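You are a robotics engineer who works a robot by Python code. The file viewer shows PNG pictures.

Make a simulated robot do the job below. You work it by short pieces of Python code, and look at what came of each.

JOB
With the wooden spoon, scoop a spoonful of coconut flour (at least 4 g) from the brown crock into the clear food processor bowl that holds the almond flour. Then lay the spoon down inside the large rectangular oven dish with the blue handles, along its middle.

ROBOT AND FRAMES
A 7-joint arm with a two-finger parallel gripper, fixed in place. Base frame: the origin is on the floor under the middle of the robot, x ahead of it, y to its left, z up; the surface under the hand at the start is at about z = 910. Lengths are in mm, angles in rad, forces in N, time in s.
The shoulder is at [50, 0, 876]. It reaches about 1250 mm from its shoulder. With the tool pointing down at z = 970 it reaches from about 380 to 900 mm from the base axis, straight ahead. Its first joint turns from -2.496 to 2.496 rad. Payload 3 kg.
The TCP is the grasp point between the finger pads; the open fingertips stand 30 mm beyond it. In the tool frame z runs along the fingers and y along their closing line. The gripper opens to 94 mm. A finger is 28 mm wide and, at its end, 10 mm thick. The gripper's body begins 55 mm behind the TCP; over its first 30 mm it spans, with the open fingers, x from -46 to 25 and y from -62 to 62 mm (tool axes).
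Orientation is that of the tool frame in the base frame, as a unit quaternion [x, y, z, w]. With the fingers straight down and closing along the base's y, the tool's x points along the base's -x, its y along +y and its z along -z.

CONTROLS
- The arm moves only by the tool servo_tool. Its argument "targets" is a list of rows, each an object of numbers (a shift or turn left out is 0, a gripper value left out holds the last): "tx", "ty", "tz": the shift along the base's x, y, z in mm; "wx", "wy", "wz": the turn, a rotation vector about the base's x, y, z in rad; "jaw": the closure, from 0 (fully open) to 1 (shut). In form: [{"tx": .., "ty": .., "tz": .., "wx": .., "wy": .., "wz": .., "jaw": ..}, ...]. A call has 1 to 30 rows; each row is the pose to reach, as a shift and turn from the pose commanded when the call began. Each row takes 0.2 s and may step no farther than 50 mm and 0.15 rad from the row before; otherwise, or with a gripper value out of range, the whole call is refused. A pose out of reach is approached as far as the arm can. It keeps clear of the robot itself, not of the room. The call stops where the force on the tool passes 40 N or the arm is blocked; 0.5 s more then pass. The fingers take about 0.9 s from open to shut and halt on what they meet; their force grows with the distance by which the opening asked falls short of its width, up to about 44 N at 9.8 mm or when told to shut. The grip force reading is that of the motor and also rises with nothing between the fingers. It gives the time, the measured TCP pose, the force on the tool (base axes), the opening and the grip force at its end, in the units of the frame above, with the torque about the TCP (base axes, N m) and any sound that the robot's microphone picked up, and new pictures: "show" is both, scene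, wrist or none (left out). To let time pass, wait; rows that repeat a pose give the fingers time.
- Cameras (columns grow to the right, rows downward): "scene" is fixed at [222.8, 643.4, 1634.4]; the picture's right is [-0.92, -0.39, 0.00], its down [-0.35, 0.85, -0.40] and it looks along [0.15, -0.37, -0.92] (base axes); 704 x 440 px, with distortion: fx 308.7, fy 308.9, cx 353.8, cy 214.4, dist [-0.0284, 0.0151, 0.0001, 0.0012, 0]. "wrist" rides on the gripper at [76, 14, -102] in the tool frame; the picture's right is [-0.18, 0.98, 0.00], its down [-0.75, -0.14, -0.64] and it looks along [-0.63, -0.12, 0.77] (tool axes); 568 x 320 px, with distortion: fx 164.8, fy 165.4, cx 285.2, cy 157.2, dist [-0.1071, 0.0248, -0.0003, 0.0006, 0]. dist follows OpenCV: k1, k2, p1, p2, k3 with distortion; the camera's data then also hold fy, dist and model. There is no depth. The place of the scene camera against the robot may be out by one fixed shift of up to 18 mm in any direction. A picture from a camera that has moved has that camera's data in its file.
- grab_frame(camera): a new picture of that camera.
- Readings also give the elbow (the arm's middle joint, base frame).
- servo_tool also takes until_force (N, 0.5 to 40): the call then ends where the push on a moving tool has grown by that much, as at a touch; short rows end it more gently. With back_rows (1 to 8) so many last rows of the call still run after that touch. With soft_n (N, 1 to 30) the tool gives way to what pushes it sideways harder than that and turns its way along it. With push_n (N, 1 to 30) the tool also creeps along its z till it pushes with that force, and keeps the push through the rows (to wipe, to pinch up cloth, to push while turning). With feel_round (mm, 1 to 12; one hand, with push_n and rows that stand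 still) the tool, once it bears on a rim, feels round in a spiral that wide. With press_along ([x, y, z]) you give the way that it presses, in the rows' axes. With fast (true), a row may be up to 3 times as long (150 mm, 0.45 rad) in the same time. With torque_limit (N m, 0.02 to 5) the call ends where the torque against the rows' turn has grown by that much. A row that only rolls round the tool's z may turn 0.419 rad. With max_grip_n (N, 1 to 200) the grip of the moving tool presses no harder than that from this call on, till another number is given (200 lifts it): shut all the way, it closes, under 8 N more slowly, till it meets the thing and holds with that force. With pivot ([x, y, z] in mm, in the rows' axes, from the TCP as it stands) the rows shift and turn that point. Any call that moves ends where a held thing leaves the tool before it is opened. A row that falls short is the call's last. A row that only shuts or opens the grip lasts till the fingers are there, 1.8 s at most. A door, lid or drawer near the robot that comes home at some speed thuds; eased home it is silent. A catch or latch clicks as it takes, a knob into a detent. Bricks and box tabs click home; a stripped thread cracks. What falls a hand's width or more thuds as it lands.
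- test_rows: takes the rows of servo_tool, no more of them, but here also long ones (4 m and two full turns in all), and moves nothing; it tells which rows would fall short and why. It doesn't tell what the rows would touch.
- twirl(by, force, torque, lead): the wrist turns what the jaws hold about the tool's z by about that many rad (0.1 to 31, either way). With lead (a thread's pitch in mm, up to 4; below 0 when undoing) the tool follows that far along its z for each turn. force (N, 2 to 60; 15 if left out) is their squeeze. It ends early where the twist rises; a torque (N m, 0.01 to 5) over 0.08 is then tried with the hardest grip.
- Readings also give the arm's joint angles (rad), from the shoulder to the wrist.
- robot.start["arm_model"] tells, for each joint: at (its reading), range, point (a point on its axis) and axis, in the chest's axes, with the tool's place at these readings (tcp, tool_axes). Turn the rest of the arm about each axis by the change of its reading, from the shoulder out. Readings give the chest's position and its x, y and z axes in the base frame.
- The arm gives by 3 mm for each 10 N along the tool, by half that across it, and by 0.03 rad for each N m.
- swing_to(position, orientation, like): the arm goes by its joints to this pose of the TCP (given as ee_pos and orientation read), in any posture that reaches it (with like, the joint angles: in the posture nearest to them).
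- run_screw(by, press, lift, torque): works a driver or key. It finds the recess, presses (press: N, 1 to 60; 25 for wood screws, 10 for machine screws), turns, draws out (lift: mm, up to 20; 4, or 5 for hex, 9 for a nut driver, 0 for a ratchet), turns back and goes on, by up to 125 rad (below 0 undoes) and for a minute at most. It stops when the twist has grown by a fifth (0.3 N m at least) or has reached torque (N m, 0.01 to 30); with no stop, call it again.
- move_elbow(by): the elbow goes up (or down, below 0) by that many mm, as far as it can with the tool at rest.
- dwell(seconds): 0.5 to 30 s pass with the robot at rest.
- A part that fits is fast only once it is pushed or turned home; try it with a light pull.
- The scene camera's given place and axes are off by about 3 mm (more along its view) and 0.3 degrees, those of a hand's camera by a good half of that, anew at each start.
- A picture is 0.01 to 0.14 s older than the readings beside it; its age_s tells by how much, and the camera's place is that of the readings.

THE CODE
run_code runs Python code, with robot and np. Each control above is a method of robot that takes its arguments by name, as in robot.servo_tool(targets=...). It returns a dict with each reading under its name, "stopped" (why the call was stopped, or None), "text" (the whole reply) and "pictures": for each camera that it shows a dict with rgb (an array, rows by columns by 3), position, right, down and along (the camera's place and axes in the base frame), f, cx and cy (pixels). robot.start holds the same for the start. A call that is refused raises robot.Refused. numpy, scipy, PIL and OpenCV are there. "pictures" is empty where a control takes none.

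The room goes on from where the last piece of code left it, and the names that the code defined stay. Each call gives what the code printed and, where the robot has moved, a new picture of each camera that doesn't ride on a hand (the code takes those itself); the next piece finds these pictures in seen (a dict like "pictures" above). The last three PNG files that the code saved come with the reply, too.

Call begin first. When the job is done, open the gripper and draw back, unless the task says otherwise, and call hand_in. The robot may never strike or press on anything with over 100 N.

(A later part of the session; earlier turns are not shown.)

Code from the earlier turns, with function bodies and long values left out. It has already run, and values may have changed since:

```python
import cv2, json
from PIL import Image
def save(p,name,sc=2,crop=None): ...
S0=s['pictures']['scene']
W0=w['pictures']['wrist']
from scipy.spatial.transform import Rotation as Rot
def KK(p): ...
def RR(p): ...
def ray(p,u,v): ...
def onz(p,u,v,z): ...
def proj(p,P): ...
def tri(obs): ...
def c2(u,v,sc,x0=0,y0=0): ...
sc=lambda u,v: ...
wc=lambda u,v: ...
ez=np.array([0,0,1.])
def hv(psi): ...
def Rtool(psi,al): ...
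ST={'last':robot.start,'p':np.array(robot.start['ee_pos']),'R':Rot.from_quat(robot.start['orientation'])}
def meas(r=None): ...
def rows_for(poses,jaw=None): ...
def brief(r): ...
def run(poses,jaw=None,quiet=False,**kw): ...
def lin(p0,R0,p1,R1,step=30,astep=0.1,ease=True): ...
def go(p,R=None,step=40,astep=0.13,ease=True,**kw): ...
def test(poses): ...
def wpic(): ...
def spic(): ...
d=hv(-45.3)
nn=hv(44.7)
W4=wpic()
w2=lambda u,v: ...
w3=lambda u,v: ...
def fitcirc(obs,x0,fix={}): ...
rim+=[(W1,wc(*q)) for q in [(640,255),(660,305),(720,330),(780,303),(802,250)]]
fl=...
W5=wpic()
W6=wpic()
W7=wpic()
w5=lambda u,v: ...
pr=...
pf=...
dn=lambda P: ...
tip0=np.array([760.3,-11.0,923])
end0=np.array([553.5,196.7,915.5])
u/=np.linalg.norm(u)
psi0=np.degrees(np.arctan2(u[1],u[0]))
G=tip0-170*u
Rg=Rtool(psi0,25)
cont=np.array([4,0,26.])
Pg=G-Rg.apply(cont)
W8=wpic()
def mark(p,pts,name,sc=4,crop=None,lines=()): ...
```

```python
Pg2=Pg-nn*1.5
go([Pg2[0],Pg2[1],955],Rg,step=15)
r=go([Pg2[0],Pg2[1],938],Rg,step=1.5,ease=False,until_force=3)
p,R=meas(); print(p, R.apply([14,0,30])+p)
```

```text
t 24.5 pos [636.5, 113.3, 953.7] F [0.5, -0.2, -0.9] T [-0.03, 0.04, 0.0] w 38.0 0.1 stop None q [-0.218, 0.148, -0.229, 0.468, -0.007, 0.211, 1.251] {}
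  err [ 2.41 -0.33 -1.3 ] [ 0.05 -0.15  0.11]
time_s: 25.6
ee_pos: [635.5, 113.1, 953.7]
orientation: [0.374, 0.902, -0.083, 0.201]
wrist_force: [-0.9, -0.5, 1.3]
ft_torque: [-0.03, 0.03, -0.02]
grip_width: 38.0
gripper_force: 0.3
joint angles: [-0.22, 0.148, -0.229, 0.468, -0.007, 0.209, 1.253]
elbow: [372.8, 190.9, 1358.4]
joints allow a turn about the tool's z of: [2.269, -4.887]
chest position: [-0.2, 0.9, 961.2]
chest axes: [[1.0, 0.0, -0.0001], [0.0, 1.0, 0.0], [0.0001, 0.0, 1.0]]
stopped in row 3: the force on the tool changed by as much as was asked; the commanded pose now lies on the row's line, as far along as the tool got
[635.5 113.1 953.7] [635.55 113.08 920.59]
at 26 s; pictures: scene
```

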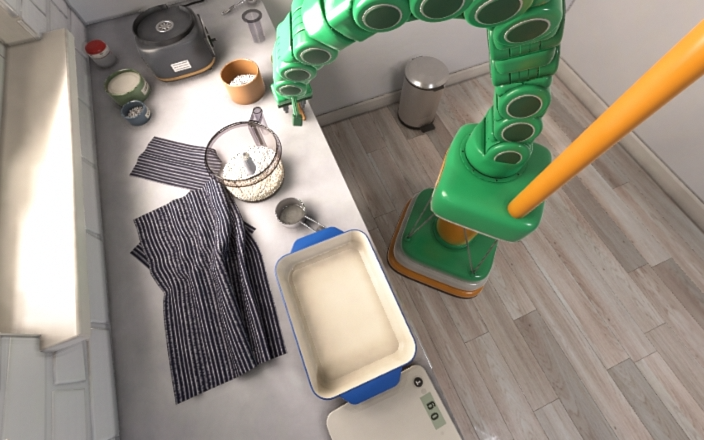

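```python
r=robot.dwell(seconds=2); print(r['text']); ST['last']=r
W9=wpic()
p,R=meas()
def fing(w,zt=30): return [p+R.apply([x,s*w/2,zt]) for x in (-14,14) for s in (-1,1)]
mark(W9,[end0+(tip0-end0)*t for t in np.linspace(0,1,15)]+fing(38),'w9.png',4,(160,0,460,220))
# fingertip corners in the tool frame from pictures
def totool(pic,u,v,y,p,R):
    o=R.inv().apply(pic['position']-p); dd=R.inv().apply(ray(pic,u,v)); return o+dd*(y-o[1])/dd[1]
print(totool(W9,*w3(396,488),-19,p,R),totool(W9,*w3(428,590),-19,p,R))
p0,R0=np.array([472.9,198.2,1206.5]),Rot.from_quat([0,1,0,0])
print(totool(W0,*w3(278,512),-47,p0,R0),totool(W0,*w3(320,600),-47,p0,R0),totool(W0,*w3(714,434),47,p0,R0),totool(W0,*w3(714,540),47,p0,R0))
```

```text
time_s: 27.6
ee_pos: [635.5, 113.1, 953.7]
orientation: [0.374, 0.902, -0.083, 0.201]
wrist_force: [-0.6, 0.3, 0.9]
mean force: [0.1, -0.2, 1.18]
ft_torque: [-0.03, 0.02, 0.03]
grip_width: 37.9
gripper_force: 0.0
joint angles: [-0.22, 0.148, -0.229, 0.468, -0.005, 0.209, 1.253]
elbow: [371.7, 188.5, 1361.6]
chest position: [-0.2, 0.9, 961.2]
chest axes: [[1.0, 0.0, -0.0001], [0.0, 1.0, -0.0001], [0.0001, 0.0001, 1.0]]
[ 21.73 -19.    14.32] [ -3.32 -19.    13.94]
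[ 13.85 -47.    22.2 ] [-11.74 -47.    23.46] [13.88 47.   23.35] [-11.41  47.    22.55]
at 28 s; pictures: scene, w9.png
```

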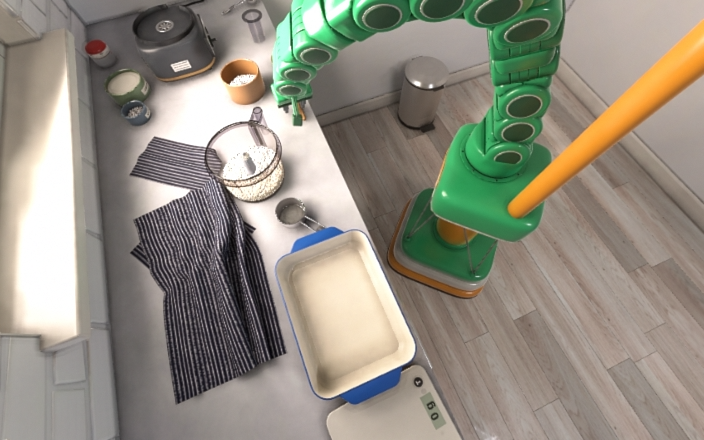

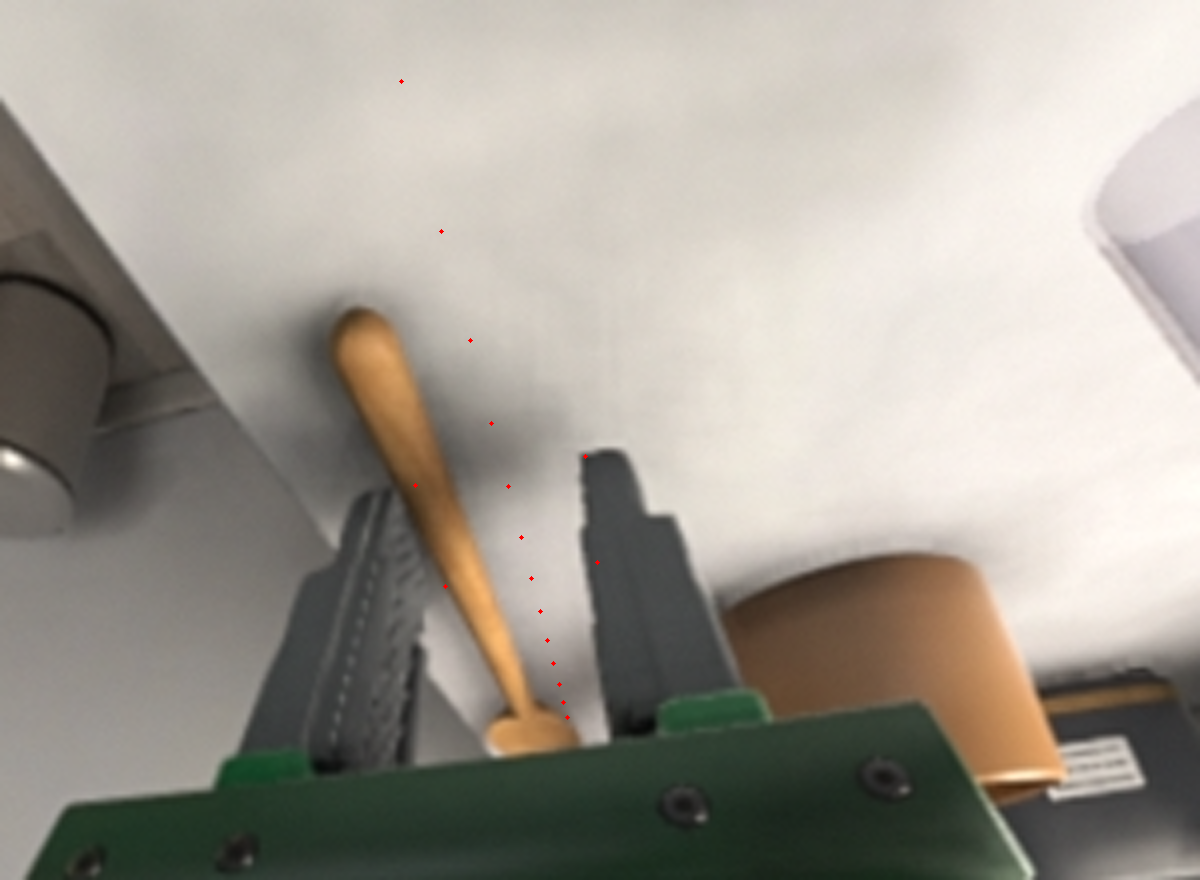

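```python
S1=spic(); save(S1,'s.png',7,(220,30,370,170))
W10=wpic(); save(W10,'w.png',2.5)
print(onz(W9,*w3(360,335),916),onz(W9,*w3(525,712),921))
print(W9['position'],W8['position'])
```

```text
[596.02 127.32 916.  ] [741.01 -17.19 921.  ]
[ 564.1  203.1 1013.5] [ 567.4  204.2 1042.9]
at 28 s; pictures: s.png, w.png
```

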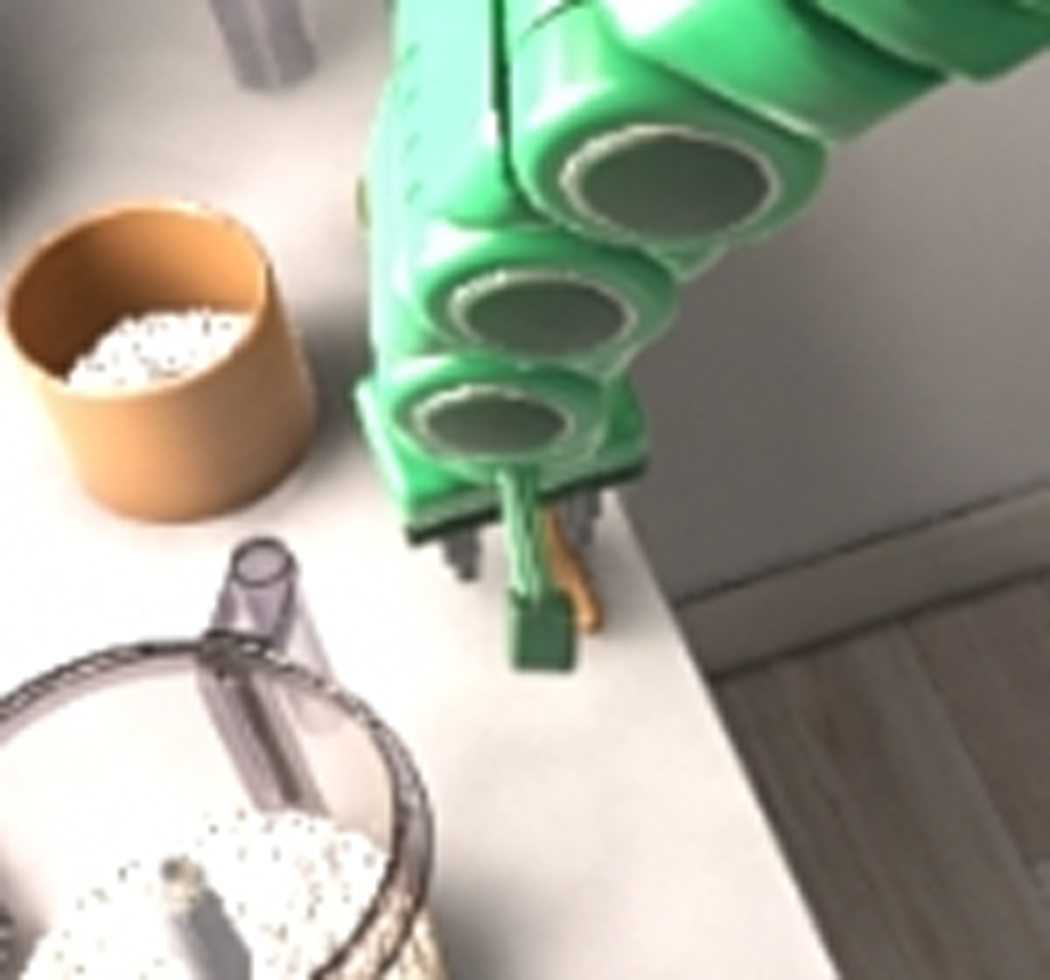

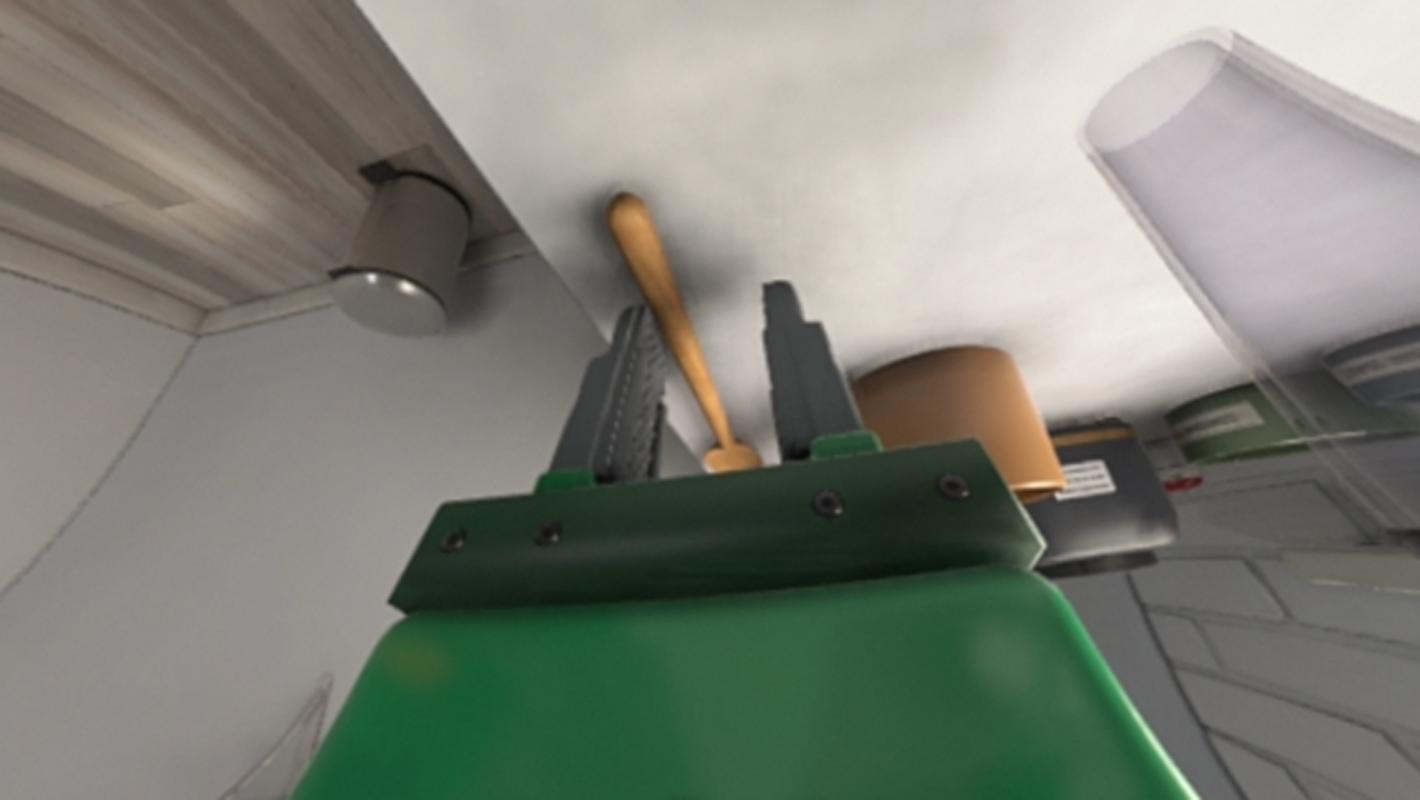

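```python
p,R=meas()
go([p[0],p[1],1000],Rg,step=12)
W11=wpic()
go(np.array([p[0],p[1],1060])+d*90,Rtool(psi0,0),jaw=0.0)
W12=wpic()
go(np.array([p[0],p[1],1060])+d*170-nn*10,Rtool(psi0,0),jaw=0.0)
W13=wpic()
save(W11,'w11.png',4,(160,0,460,200));save(W12,'w12.png',4,(160,0,460,200));save(W13,'w13.png',4,(160,0,460,200))
```

```text
t 29.4 pos [635.2, 114.3, 1001.0] F [-0.9, -0.3, 0.0] T [0.03, -0.01, 0.04] w 37.9 0.0 stop None q [-0.215, 0.129, -0.215, 0.452, -0.016, 0.248, 1.216] {}
  err [-0.3  1.2  1. ] [ 0.05 -0.15  0.11]
t 31.0 pos [698.1, 49.2, 1060.2] F [0.0, -0.1, 0.2] T [0.02, -0.01, 0.02] w 93.9 0.1 stop None q [-0.134, 0.195, 0.045, 0.298, -0.079, 0.456, 0.888] {}
  err [-0.71  0.07  0.2 ] [-0.17  0.19 -0.05]
t 32.3 pos [749.7, -13.0, 1062.0] F [-0.8, -0.8, 0.8] T [0.02, -0.04, 0.0] w 93.9 0.1 stop None q [-0.086, 0.239, 0.073, 0.234, -0.115, 0.496, 0.785] {}
  err [1.73 1.77 2.  ] [-0.11  0.04 -0.05]
at 32 s; pictures: scene, w11.png, w12.png, w13.png
```

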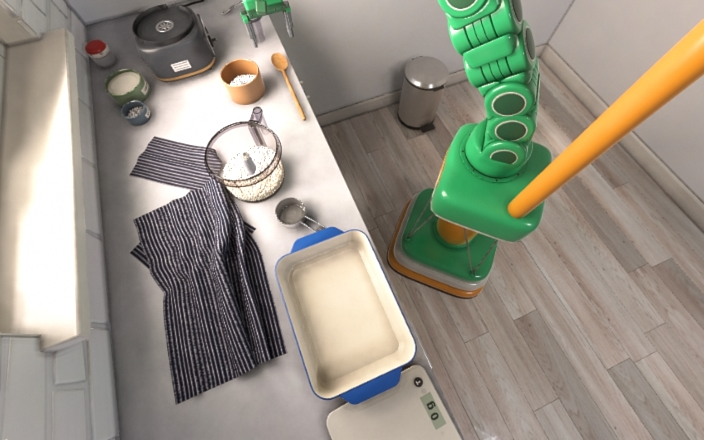

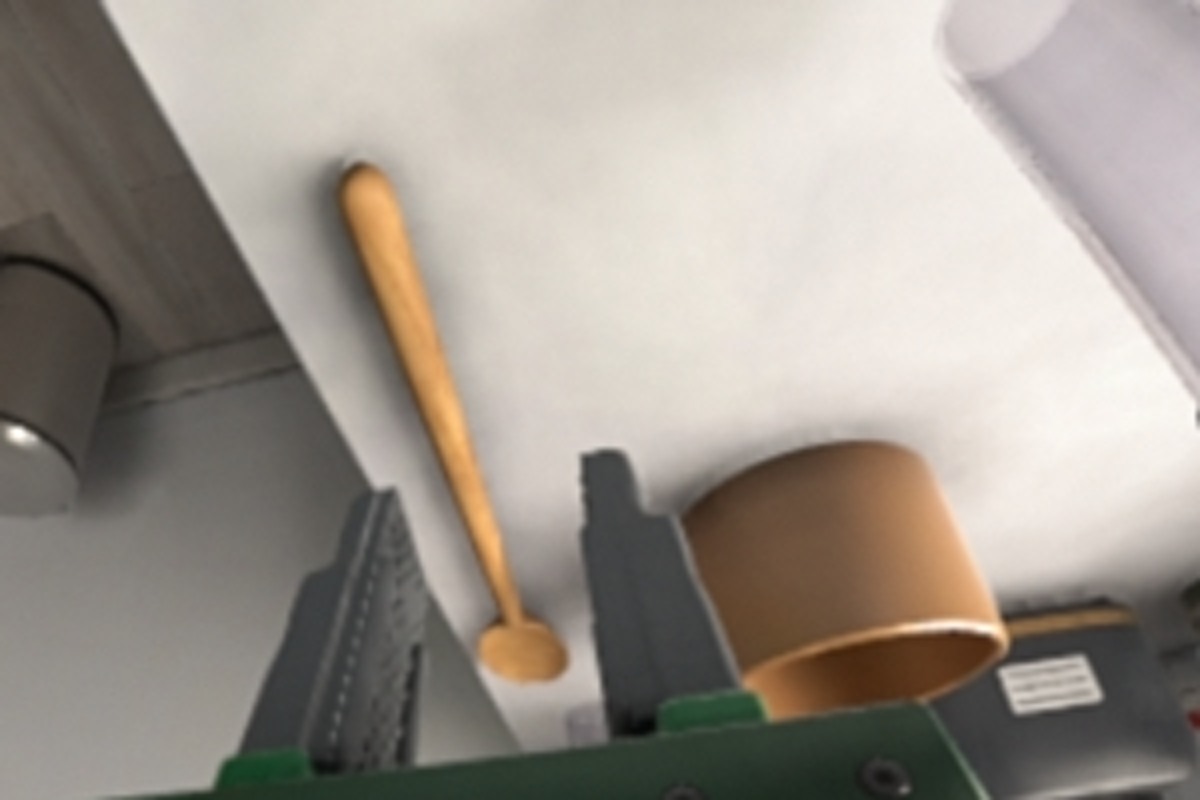

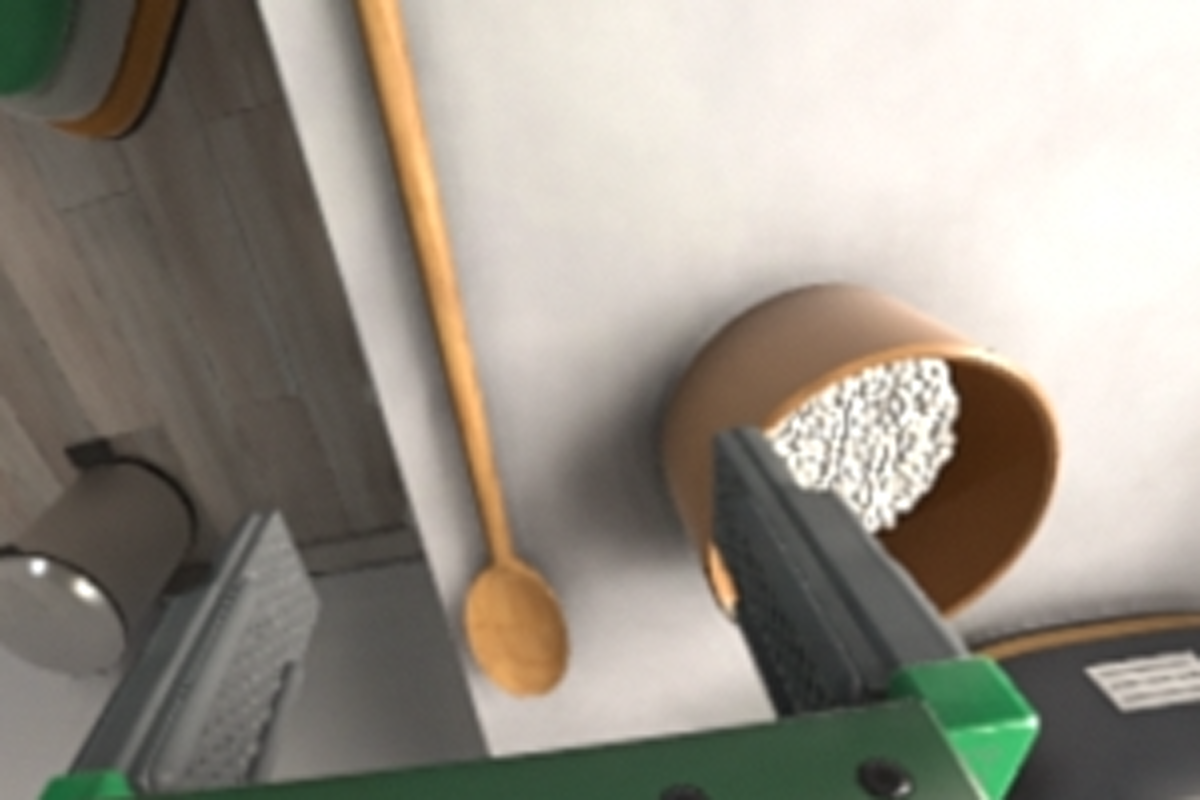

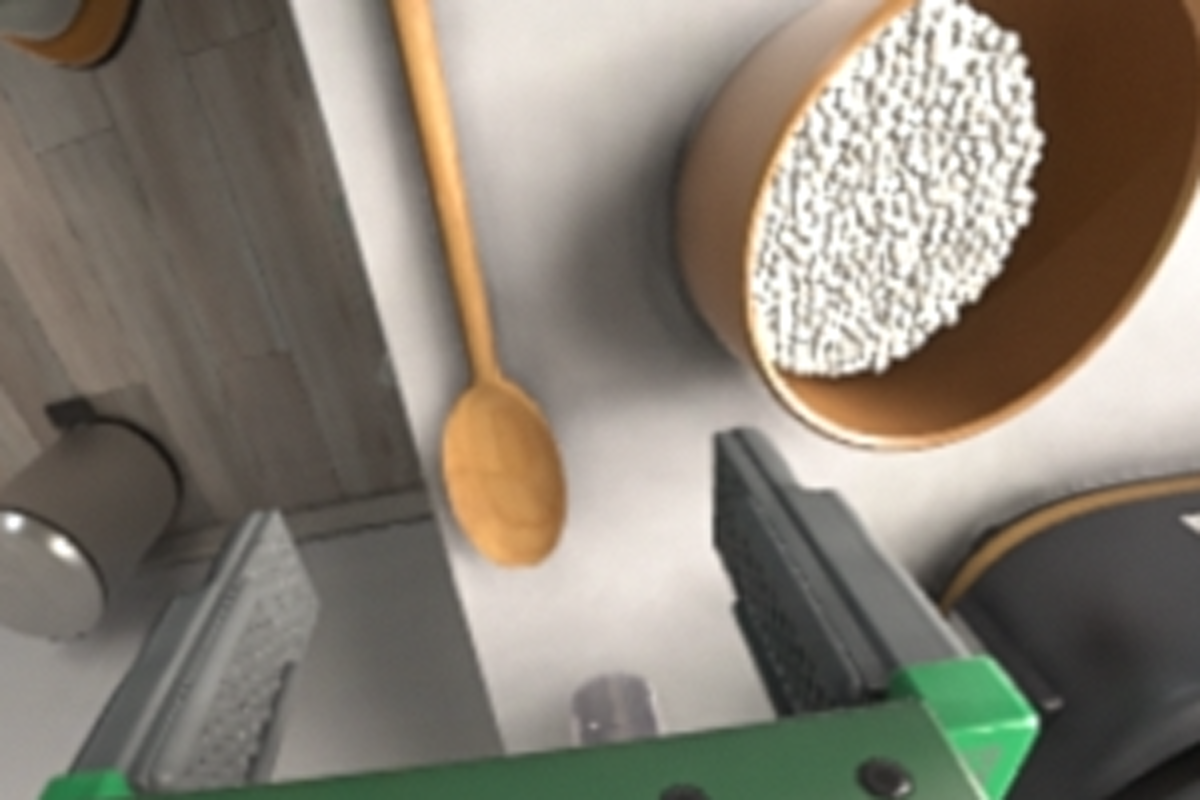

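```python
S2=seen['scene']
neck=tri([(W11,*w3(514,622)),(W12,*w3(503,561)),(W13,*w3(488,381))]);print(neck)
tp=tri([(W11,*w3(529,683)),(W12,*w3(532,695)),(W13,*w3(523,567))]);print(tp)
e=tri([(W11,*w3(366,190)),(W9,*w3(361,338))]);print(e, onz(W11,*w3(366,190),915.5))
for P_,q in [(W13,(415,50)),(W13,(470,300)),(W12,(380,10)),(W12,(436,270)),(W12,(480,470)),(W11,(410,320)),(W11,(460,470))]: print(dn(onz(P_,*w3(*q),919)))
print([dn(onz(W13,*w3(*q),923)) for q in [(441,465),(566,485),(523,567),(488,381)]])
rim2=rim+[(W13,w3(*q)) for q in [(748,240),(765,380),(820,433),(900,449),(1000,420),(1100,340),(1170,255),(790,115),(860,30)]]+[(W12,w3(*q)) for q in [(1059,450),(1020,375),(930,342),(850,365),(1020,555)]]
print(fitcirc(rim2,[810,95,990,55]))
fl2=fl+[(W13,w3(*q)) for q in [(790,372),(870,372),(950,322),(1010,250),(1042,150),(1020,50)]]+[(W12,w3(*q)) for q in [(880,530),(930,490),(957,420),(950,375)]]+[(S0,sc(*q)) for q in [(645,325),(675,300),(720,296)]]
print(fitcirc(fl2,[810,95,940,50]))
print(fitcirc(fl2,[810,95,940,50],{3:51}))
```

```text
(array([747.71, -22.71, 920.5 ]), [array([0.5, 0. ]), array([-0.2, -0.3]), array([-0.4,  0.3])])
(array([806.14, -83.8 , 920.95]), [array([ 1.2, -0.1]), array([-0.7, -0.3]), array([-0.7,  0.4])])
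(array([599.6, 121.6, 908.9]), [array([-1. , -0.1]), array([1.1, 0.1])]) [598.92 125.43 915.5 ]
[440.25 514.02 919.  ]
[512.83 515.34 919.  ]
[350.83 515.42 919.  ]
[422.48 514.74 919.  ]
[498.59 514.41 919.  ]
[364.59 514.48 919.  ]
[425.68 513.87 919.  ]
[array([570.5, 491.5, 923. ]), array([588.13, 539.27, 923.  ]), array([624.63, 515.66, 923.  ]), array([540.88, 516.35, 923.  ])]
(array([810.94,  94.61, 989.21,  54.98]), array([-0.83,  0.96, -0.15, -0.16,  0.35,  0.56,  1.04,  0.63,  0.44,  0.48, -0.3 , -1.49,  0.4 ,  1.22,  0.16, -0.45, -0.11,  1.12,  1.76,  0.54,
        1.01,  0.05, -1.16, -0.01, -1.53, -0.21, -0.15, -0.56, -0.97, -1.32,  1.25, -0.36, -0.44, -0.26, -1.5 ,  0.21, -0.77,  0.53]))
(array([811.64,  94.46, 934.98,  52.31]), array([-1.28, -0.9 ,  0.95, -0.03,  1.  ,  0.22,  1.25,  2.58,  0.64,  0.37,  0.77,  0.23, -0.26, -0.97, -0.41, -0.6 , -0.27, -1.75, -0.13,  0.66,
        0.09, -1.02,  2.12,  0.42, -1.39, -0.86,  1.25, -2.69]))
(array([811.54,  94.48, 936.93,  51.  ]), array([-0.42, -0.45,  1.08, -0.04,  1.12,  0.72,  2.2 ,  3.06,  0.57,  0.03,  1.77,  0.85,  0.16, -0.28,  0.68,  0.35,  0.18, -1.65, -0.16,  0.76,
        0.54, -1.38,  1.84,  0.59, -0.79, -1.19,  0.28, -3.39]))
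at 32 s; pictures: none, as the robot has not moved
```

```python
DN=lambda a,b,z: d*a+nn*b+ez*z
tip0=DN(624.5,515.5,922); end0=DN(327,514.2,915.5)
psi0=-45.1; u=hv(psi0)
G=DN(455,514.7,918.5); Rg=Rtool(psi0,25); Pg=G-Rg.apply(cont); print(Pg)
go([Pg[0],Pg[1],1020],Rg,quiet=True,jaw=0.55)
go([Pg[0],Pg[1],966],Rg,step=15)
W14=wpic()
mark(W14,[end0+(tip0-end0)*t for t in np.linspace(0,1,15)]+[G],'w14.png',4,(160,0,460,220))
```

```text
[680.7   43.84 943.75]
t 35.3 pos [681.2, 42.8, 966.4] F [0.3, -1.0, -0.6] T [0.0, -0.04, 0.0] w 42.8 0.1 stop None q [-0.084, 0.162, -0.187, 0.44, -0.091, 0.218, 1.155] {}
  err [ 0.5  -1.04  0.4 ] [-0.    0.24 -0.09]
at 35 s; pictures: scene, w14.png
```

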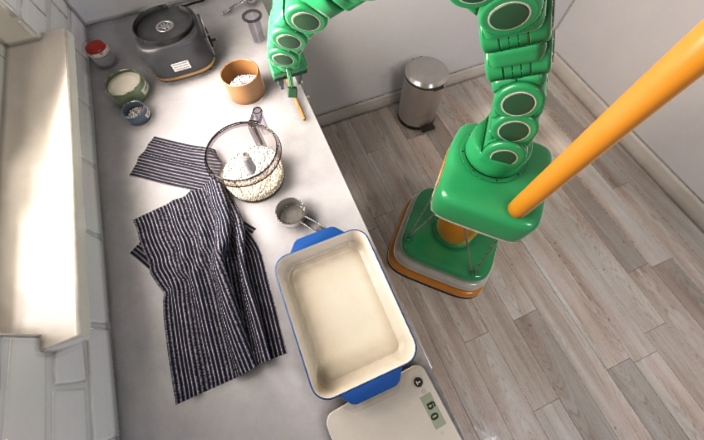

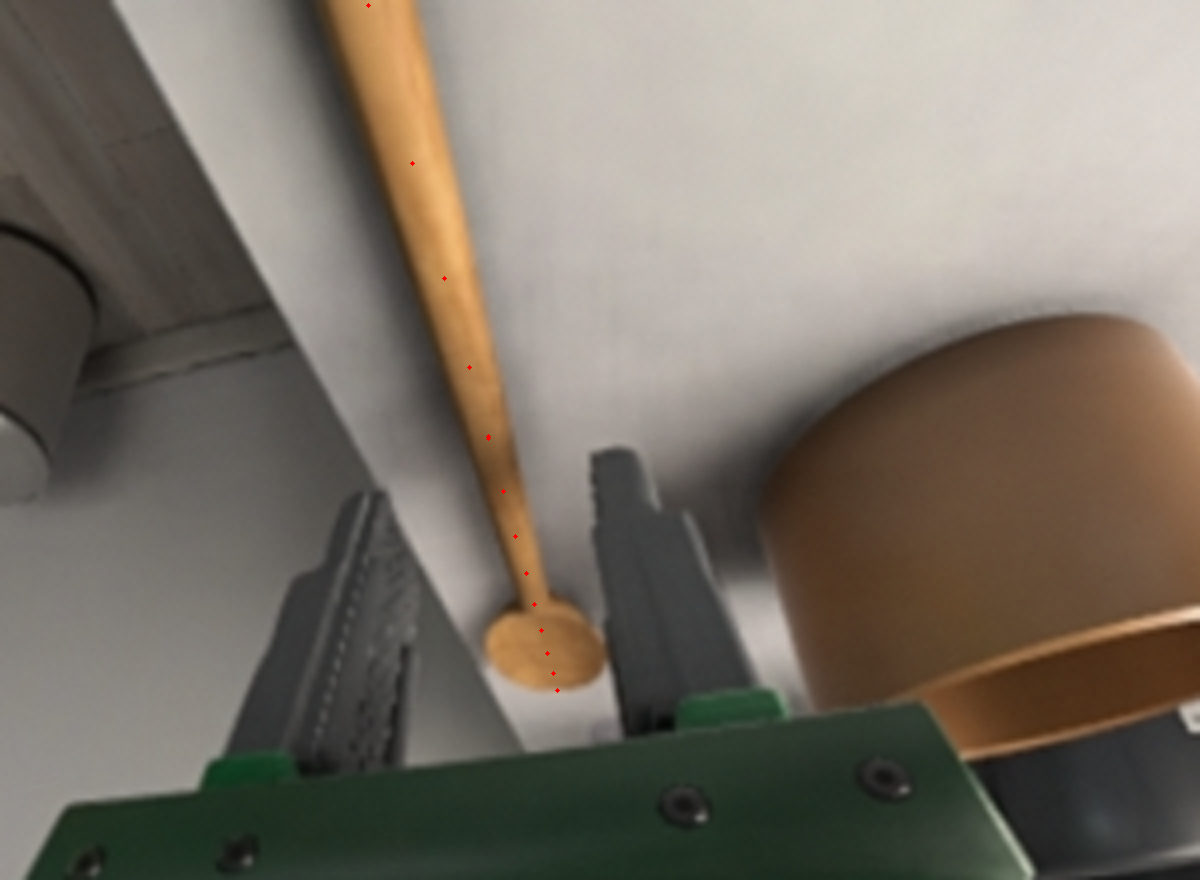

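```python
r=go([Pg[0],Pg[1],938],Rg,step=2,ease=False,until_force=3)
p,R=meas(); print(p, R.apply([14,0,30])+p)
r=robot.dwell(seconds=1); print(r['text'])
W15=wpic()
mark(W15,[end0+(tip0-end0)*t for t in np.linspace(0,1,15)]+[G],'w15.png',4,(160,0,460,220))
```

```text
time_s: 38.7
ee_pos: [679.5, 44.0, 943.7]
orientation: [0.375, 0.902, -0.084, 0.198]
wrist_force: [-0.4, 0.1, 1.6]
ft_torque: [0.04, -0.02, -0.01]
grip_width: 42.2
gripper_force: 0.1
joint angles: [-0.084, 0.171, -0.197, 0.449, -0.08, 0.201, 1.171]
elbow: [417.2, 133.4, 1352.5]
joints allow a turn about the tool's z of: [2.269, -4.712]
chest position: [-0.2, 0.8, 961.2]
chest axes: [[1.0, 0.0, -0.0001], [0.0, 1.0, 0.0], [0.0001, 0.0, 1.0]]
stopped in row 14: the force on the tool changed by as much as was asked; the commanded pose now lies on the row's line, as far along as the tool got
[679.5  44.  943.7] [679.35  44.   910.59]
time_s: 39.7
ee_pos: [679.5, 44.0, 943.7]
orientation: [0.375, 0.902, -0.084, 0.198]
wrist_force: [-0.1, 0.0, 0.9]
mean force: [-0.15, 0.15, 1.07]
ft_torque: [-0.01, -0.01, 0.04]
grip_width: 42.2
gripper_force: 0.2
joint angles: [-0.084, 0.171, -0.197, 0.449, -0.08, 0.201, 1.171]
elbow: [417.2, 133.4, 1352.5]
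chest position: [-0.2, 0.8, 961.2]
chest axes: [[1.0, 0.0, -0.0001], [0.0, 1.0, 0.0], [0.0001, 0.0, 1.0]]
at 40 s; pictures: scene, w15.png
```

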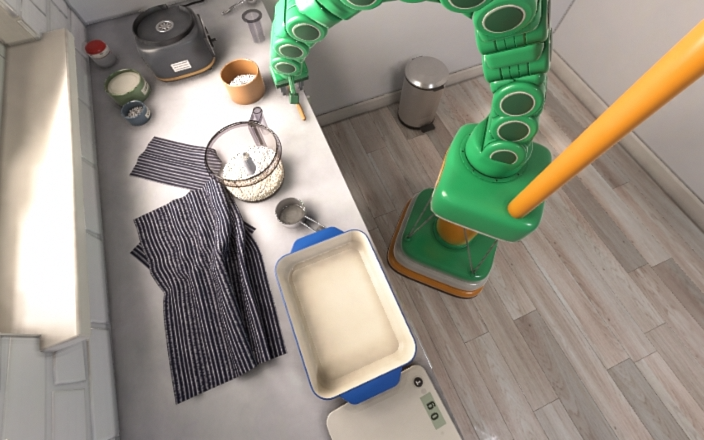

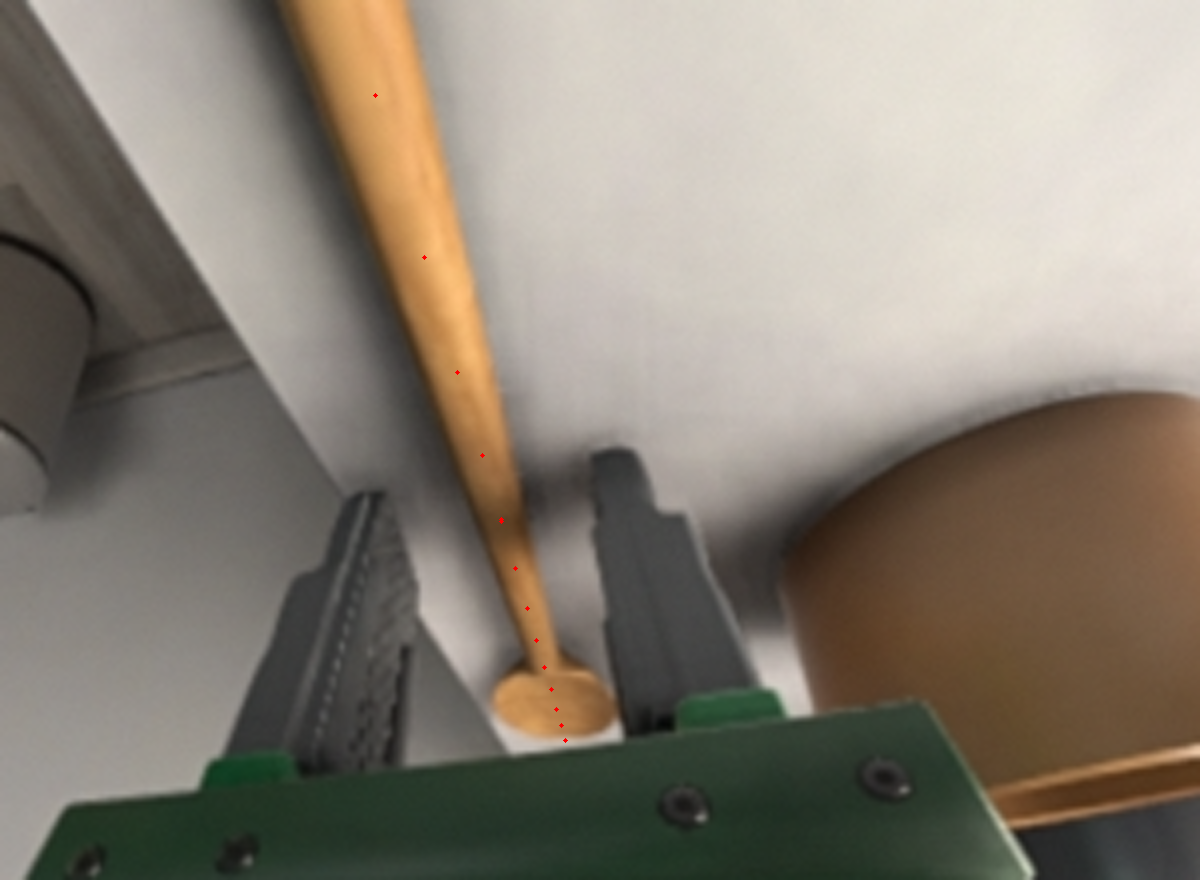

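```python
r=robot.servo_tool(targets=[dict(tz=0.4,jaw=j) for j in (0.62,0.7,0.76,0.82,0.86,0.9,0.95,1,1,1,1)]); ST['last']=r; brief(r)
ST['p']=ST['p']+[0,0,.4]
pg,Rgm=meas()
W16=wpic()
go(ST['p']+[0,0,45],step=10)
W17=wpic()
save(W16,'w16.png',4,(160,0,460,220));save(W17,'w17.png',4,(160,0,460,220))
```

```text
t 42.2 pos [679.8, 44.5, 943.8] F [0.7, -0.5, 1.2] T [-0.01, 0.01, 0.02] w 10.0 41.1 stop None q [-0.084, 0.171, -0.197, 0.449, -0.08, 0.201, 1.171] {}
t 44.3 pos [679.1, 44.5, 987.1] F [0.1, -0.3, -0.3] T [0.02, 0.01, -0.02] w 10.0 41.0 stop None q [-0.084, 0.154, -0.182, 0.435, -0.086, 0.236, 1.134] {}
  err [-0.4  0.5 -2. ] [-0.03 -0.14 -0.14]
at 44 s; pictures: scene, w16.png, w17.png
```

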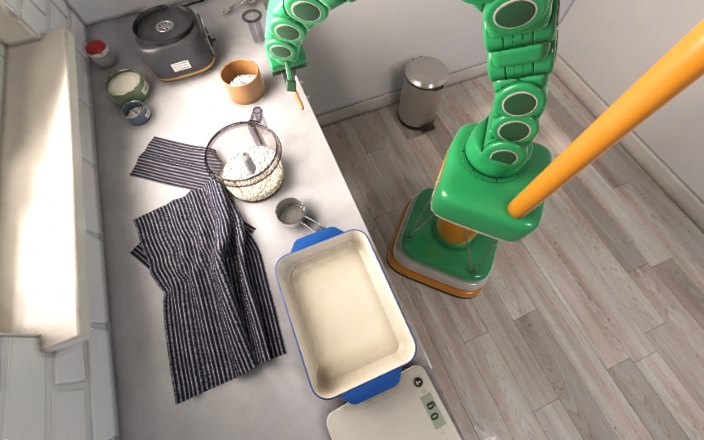

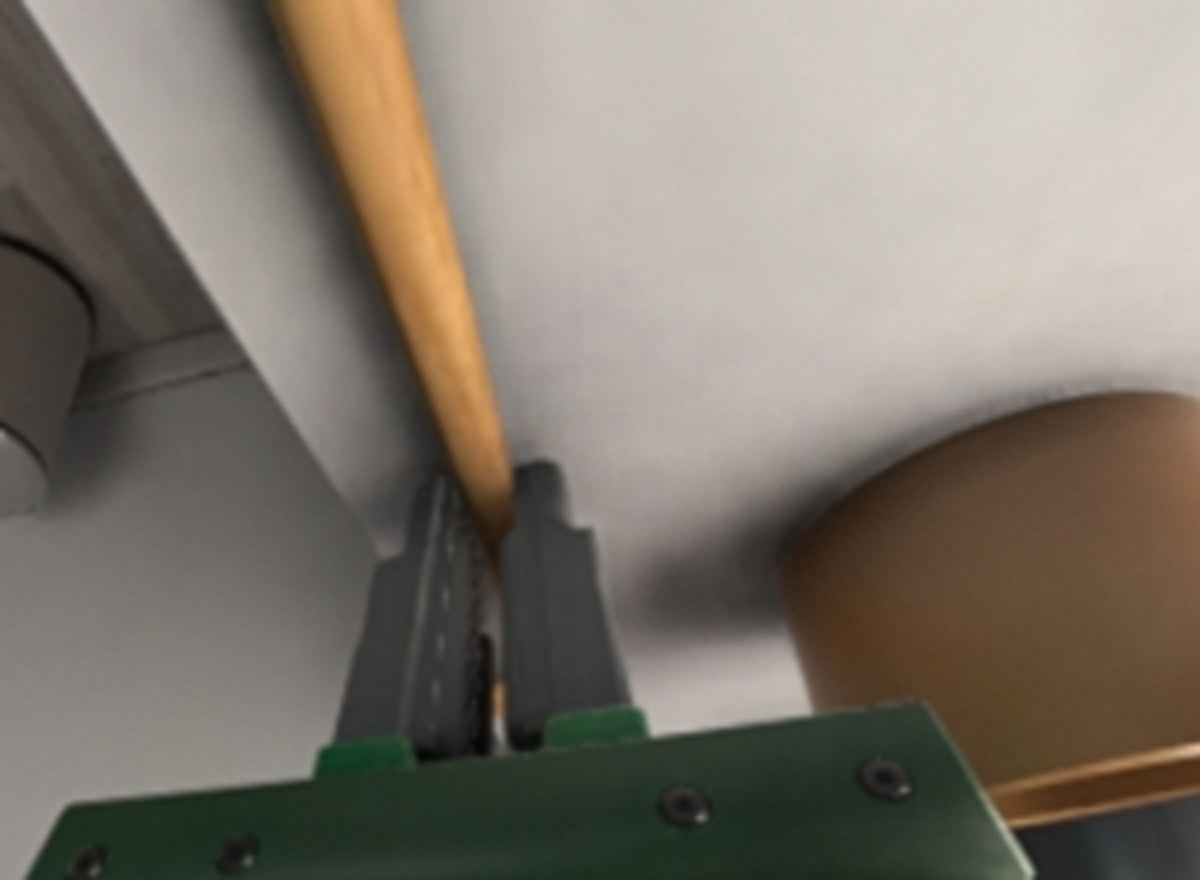

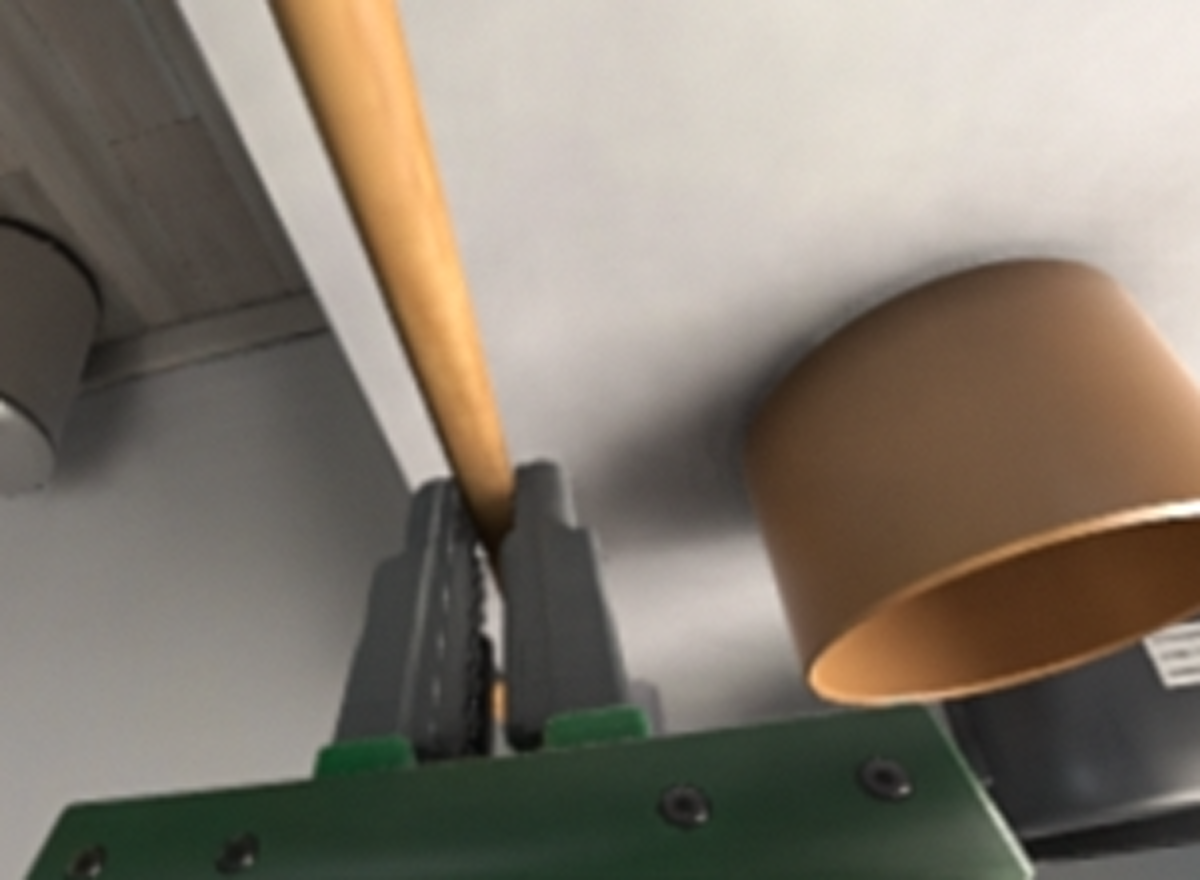

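```python
def Rsp(psi,phi,rho=0): return Rot.from_euler('ZYX',[psi,phi,rho],degrees=True)
Rs0=Rsp(psi0,-1.3)
R_ts=Rgm.inv()*Rs0; t_ts=Rgm.inv().apply(DN(624.5,514.5,922)-pg); t_ts[1]=0
print(t_ts,R_ts.as_matrix())
def tool_of(P,Rs,loc=(0,0,0)):
    Rt=Rs*R_ts.inv(); tip=np.array(P,float)-Rs.apply(np.array(loc,float)); return tip-Rt.apply(t_ts),Rt
def spoon_of(p,R): return p+R.apply(t_ts),R*R_ts
go(ST['p']+[-40,40,200],quiet=True)
A=tool_of([560,420,1230],Rsp(0,0),(-41,0,0))
B=tool_of([430,440,1320],Rsp(45,0,48),(-41,0,0))
print(A[0],B[0])
test([A,B])
go(*A)
Sa=spic()
```

```text
[-152.16    0.     94.84] [[-0.92  0.   -0.4 ]
 [ 0.    1.   -0.  ]
 [ 0.4  -0.   -0.92]]
[ 423.58  420.74 1255.83] [ 346.76  330.31 1337.83]
every row is in reach
t 49.9 pos [424.0, 422.6, 1252.6] F [-0.4, 1.1, -0.9] T [0.0, 0.03, 0.0] w 10.0 41.1 stop None q [-0.698, 0.049, -0.22, 0.328, 0.133, 0.457, 0.829] {}
  err [ 0.42  1.86 -3.23] [ 0.04 -0.12 -0.03]
at 50 s; pictures: scene
```

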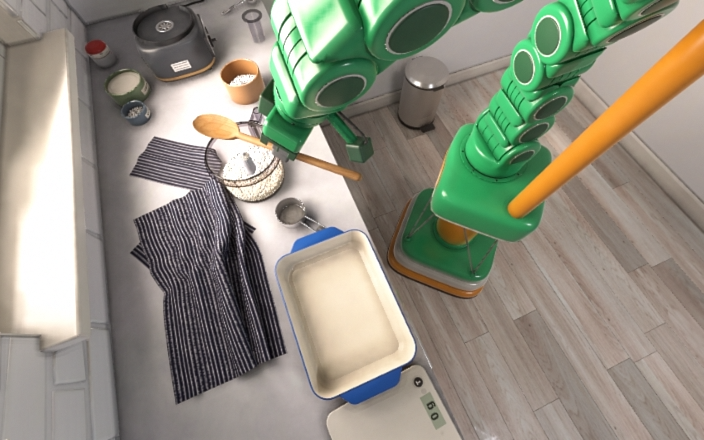

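```python
pa,Ra=meas()
go(*B)
Sb=spic(); pb,Rb=meas()
th=np.linspace(0,2*np.pi,40)
ell=np.c_[-41+41*np.cos(th),25*np.sin(th),0*th]
prof=np.c_[-41+41*np.cos(th[:20]),0*th[:20],-11*np.sin(th[:20])]
ax=np.array([[-82,0,0],[-297,0,0.]])
def show_spoon(S,p,R,name,sc=8,half=(70,45),ctr=-70,lines=True,extra=()):
    t,Rs=spoon_of(p,R); c=proj(S,t+Rs.apply([ctr,0,0]))[0].astype(int)
    crop=(max(c[0]-half[0],0),max(c[1]-half[1],0),c[0]+half[0],c[1]+half[1])
    mark(S,[],name,sc,crop,([t+Rs.apply(L) for L in (ell,prof,ax)] if lines else [])+list(extra)); return crop
print(show_spoon(Sa,pa,Ra,'a.png')); print(show_spoon(Sb,pb,Rb,'b.png')); show_spoon(Sb,pb,Rb,'c.png',lines=False)
```

```text
t 54.1 pos [347.1, 331.5, 1336.0] F [0.4, 0.4, -1.1] T [-0.04, 0.0, -0.03] w 10.0 40.1 stop None q [-0.944, -0.096, 0.478, 0.405, -0.267, 0.403, 0.347] {}
  err [ 0.34  1.19 -1.83] [ 0.13 -0.04  0.26]
(np.int64(162), np.int64(87), np.int64(302), np.int64(177))
(np.int64(217), np.int64(71), np.int64(357), np.int64(161))
at 54 s; pictures: scene, a.png, b.png, c.png
```

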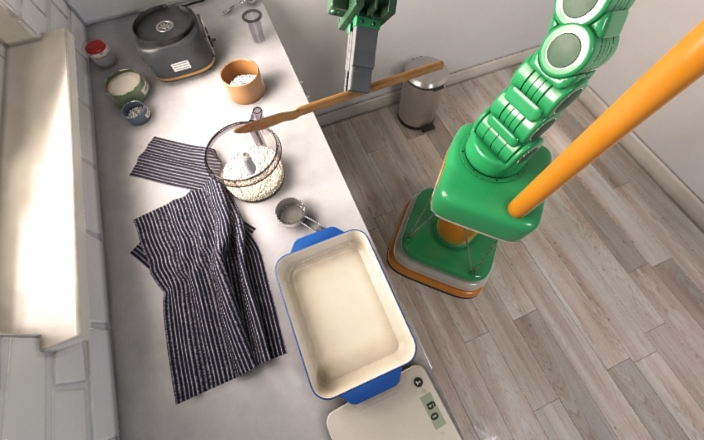

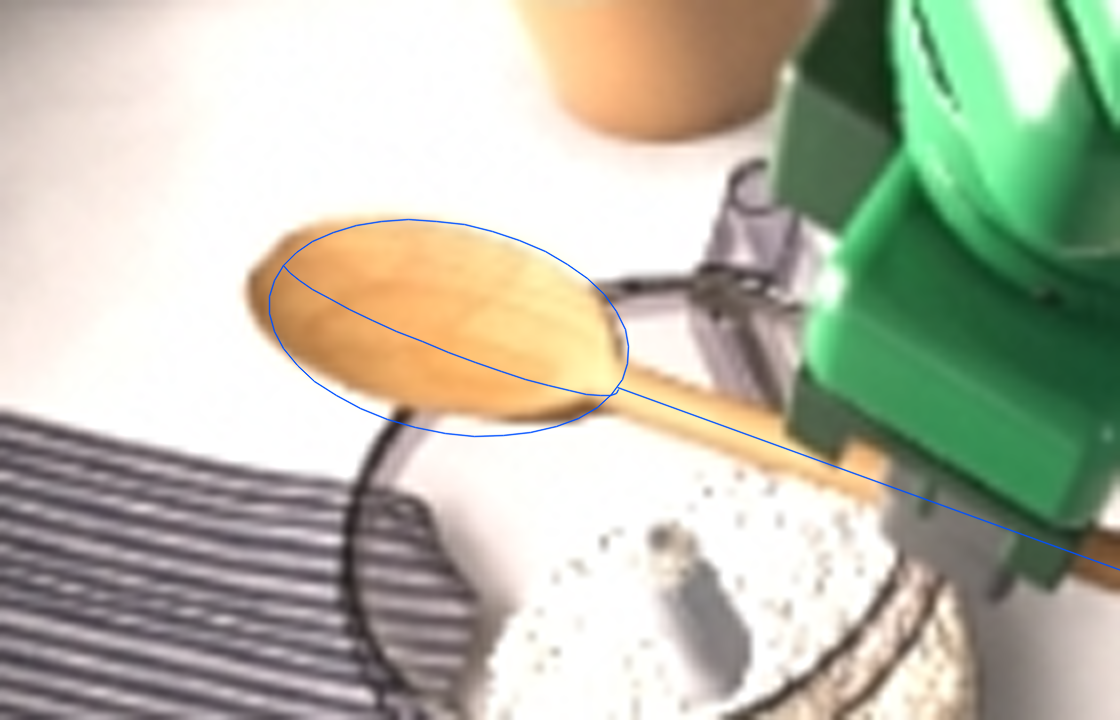

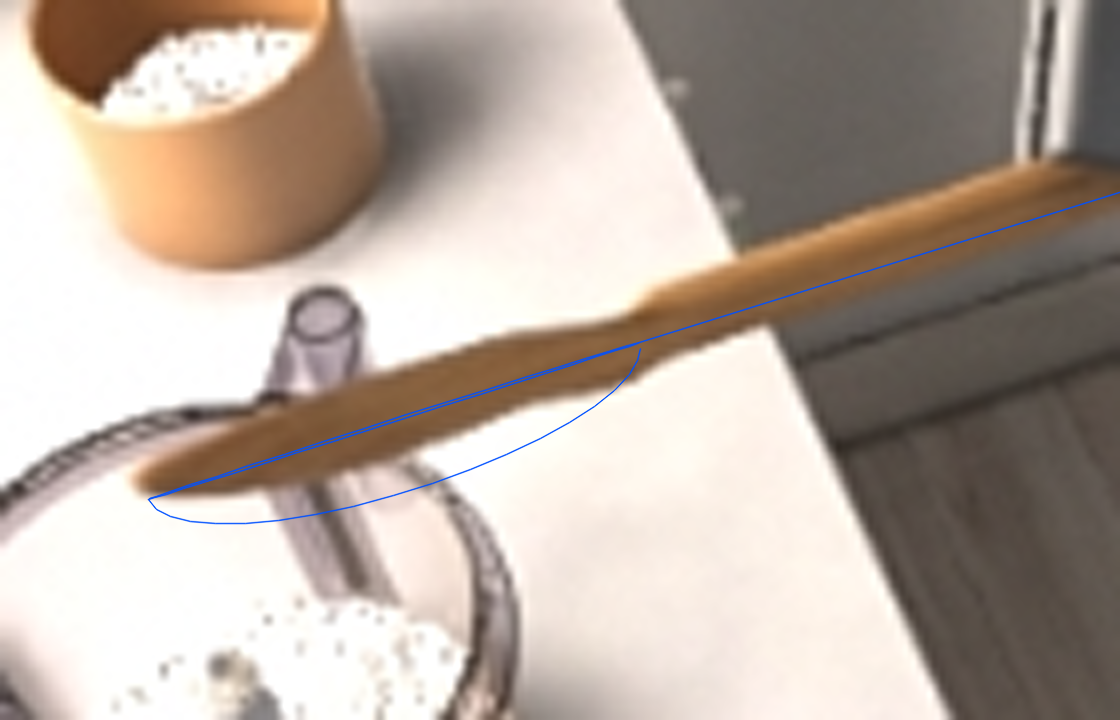

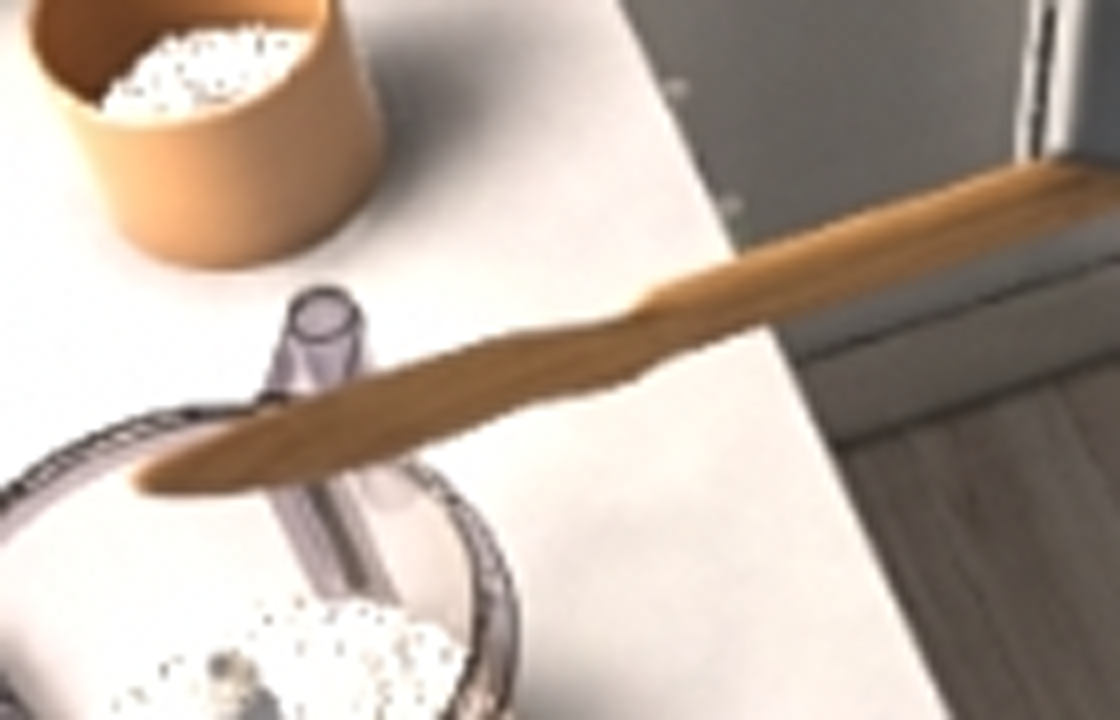

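```python
ims=[]
for rho in (30,39,57,66):
    go(*tool_of([430,440,1320],Rsp(45,0,rho),(-41,0,0)),quiet=True)
    S=spic(); p,R=meas(); t,Rs=spoon_of(p,R); v=Rs.inv().apply(S['position']-(t+Rs.apply([-41,0,0])))
    print(rho,np.degrees(np.arctan2(v[2],v[1])))
    show_spoon(S,p,R,'t.png',8,(55,25),-55,lines=False); ims.append(np.array(Image.open('t.png')))
Image.fromarray(np.vstack([np.hstack(ims[:2]),np.hstack(ims[2:])])).save('rolls.png')
import os; os.remove('t.png')
```

```text
30 17.10168555332957
39 8.649684798358903
57 -9.717563257321844
66 -18.94340220317124
at 58 s; pictures: scene, rolls.png
```

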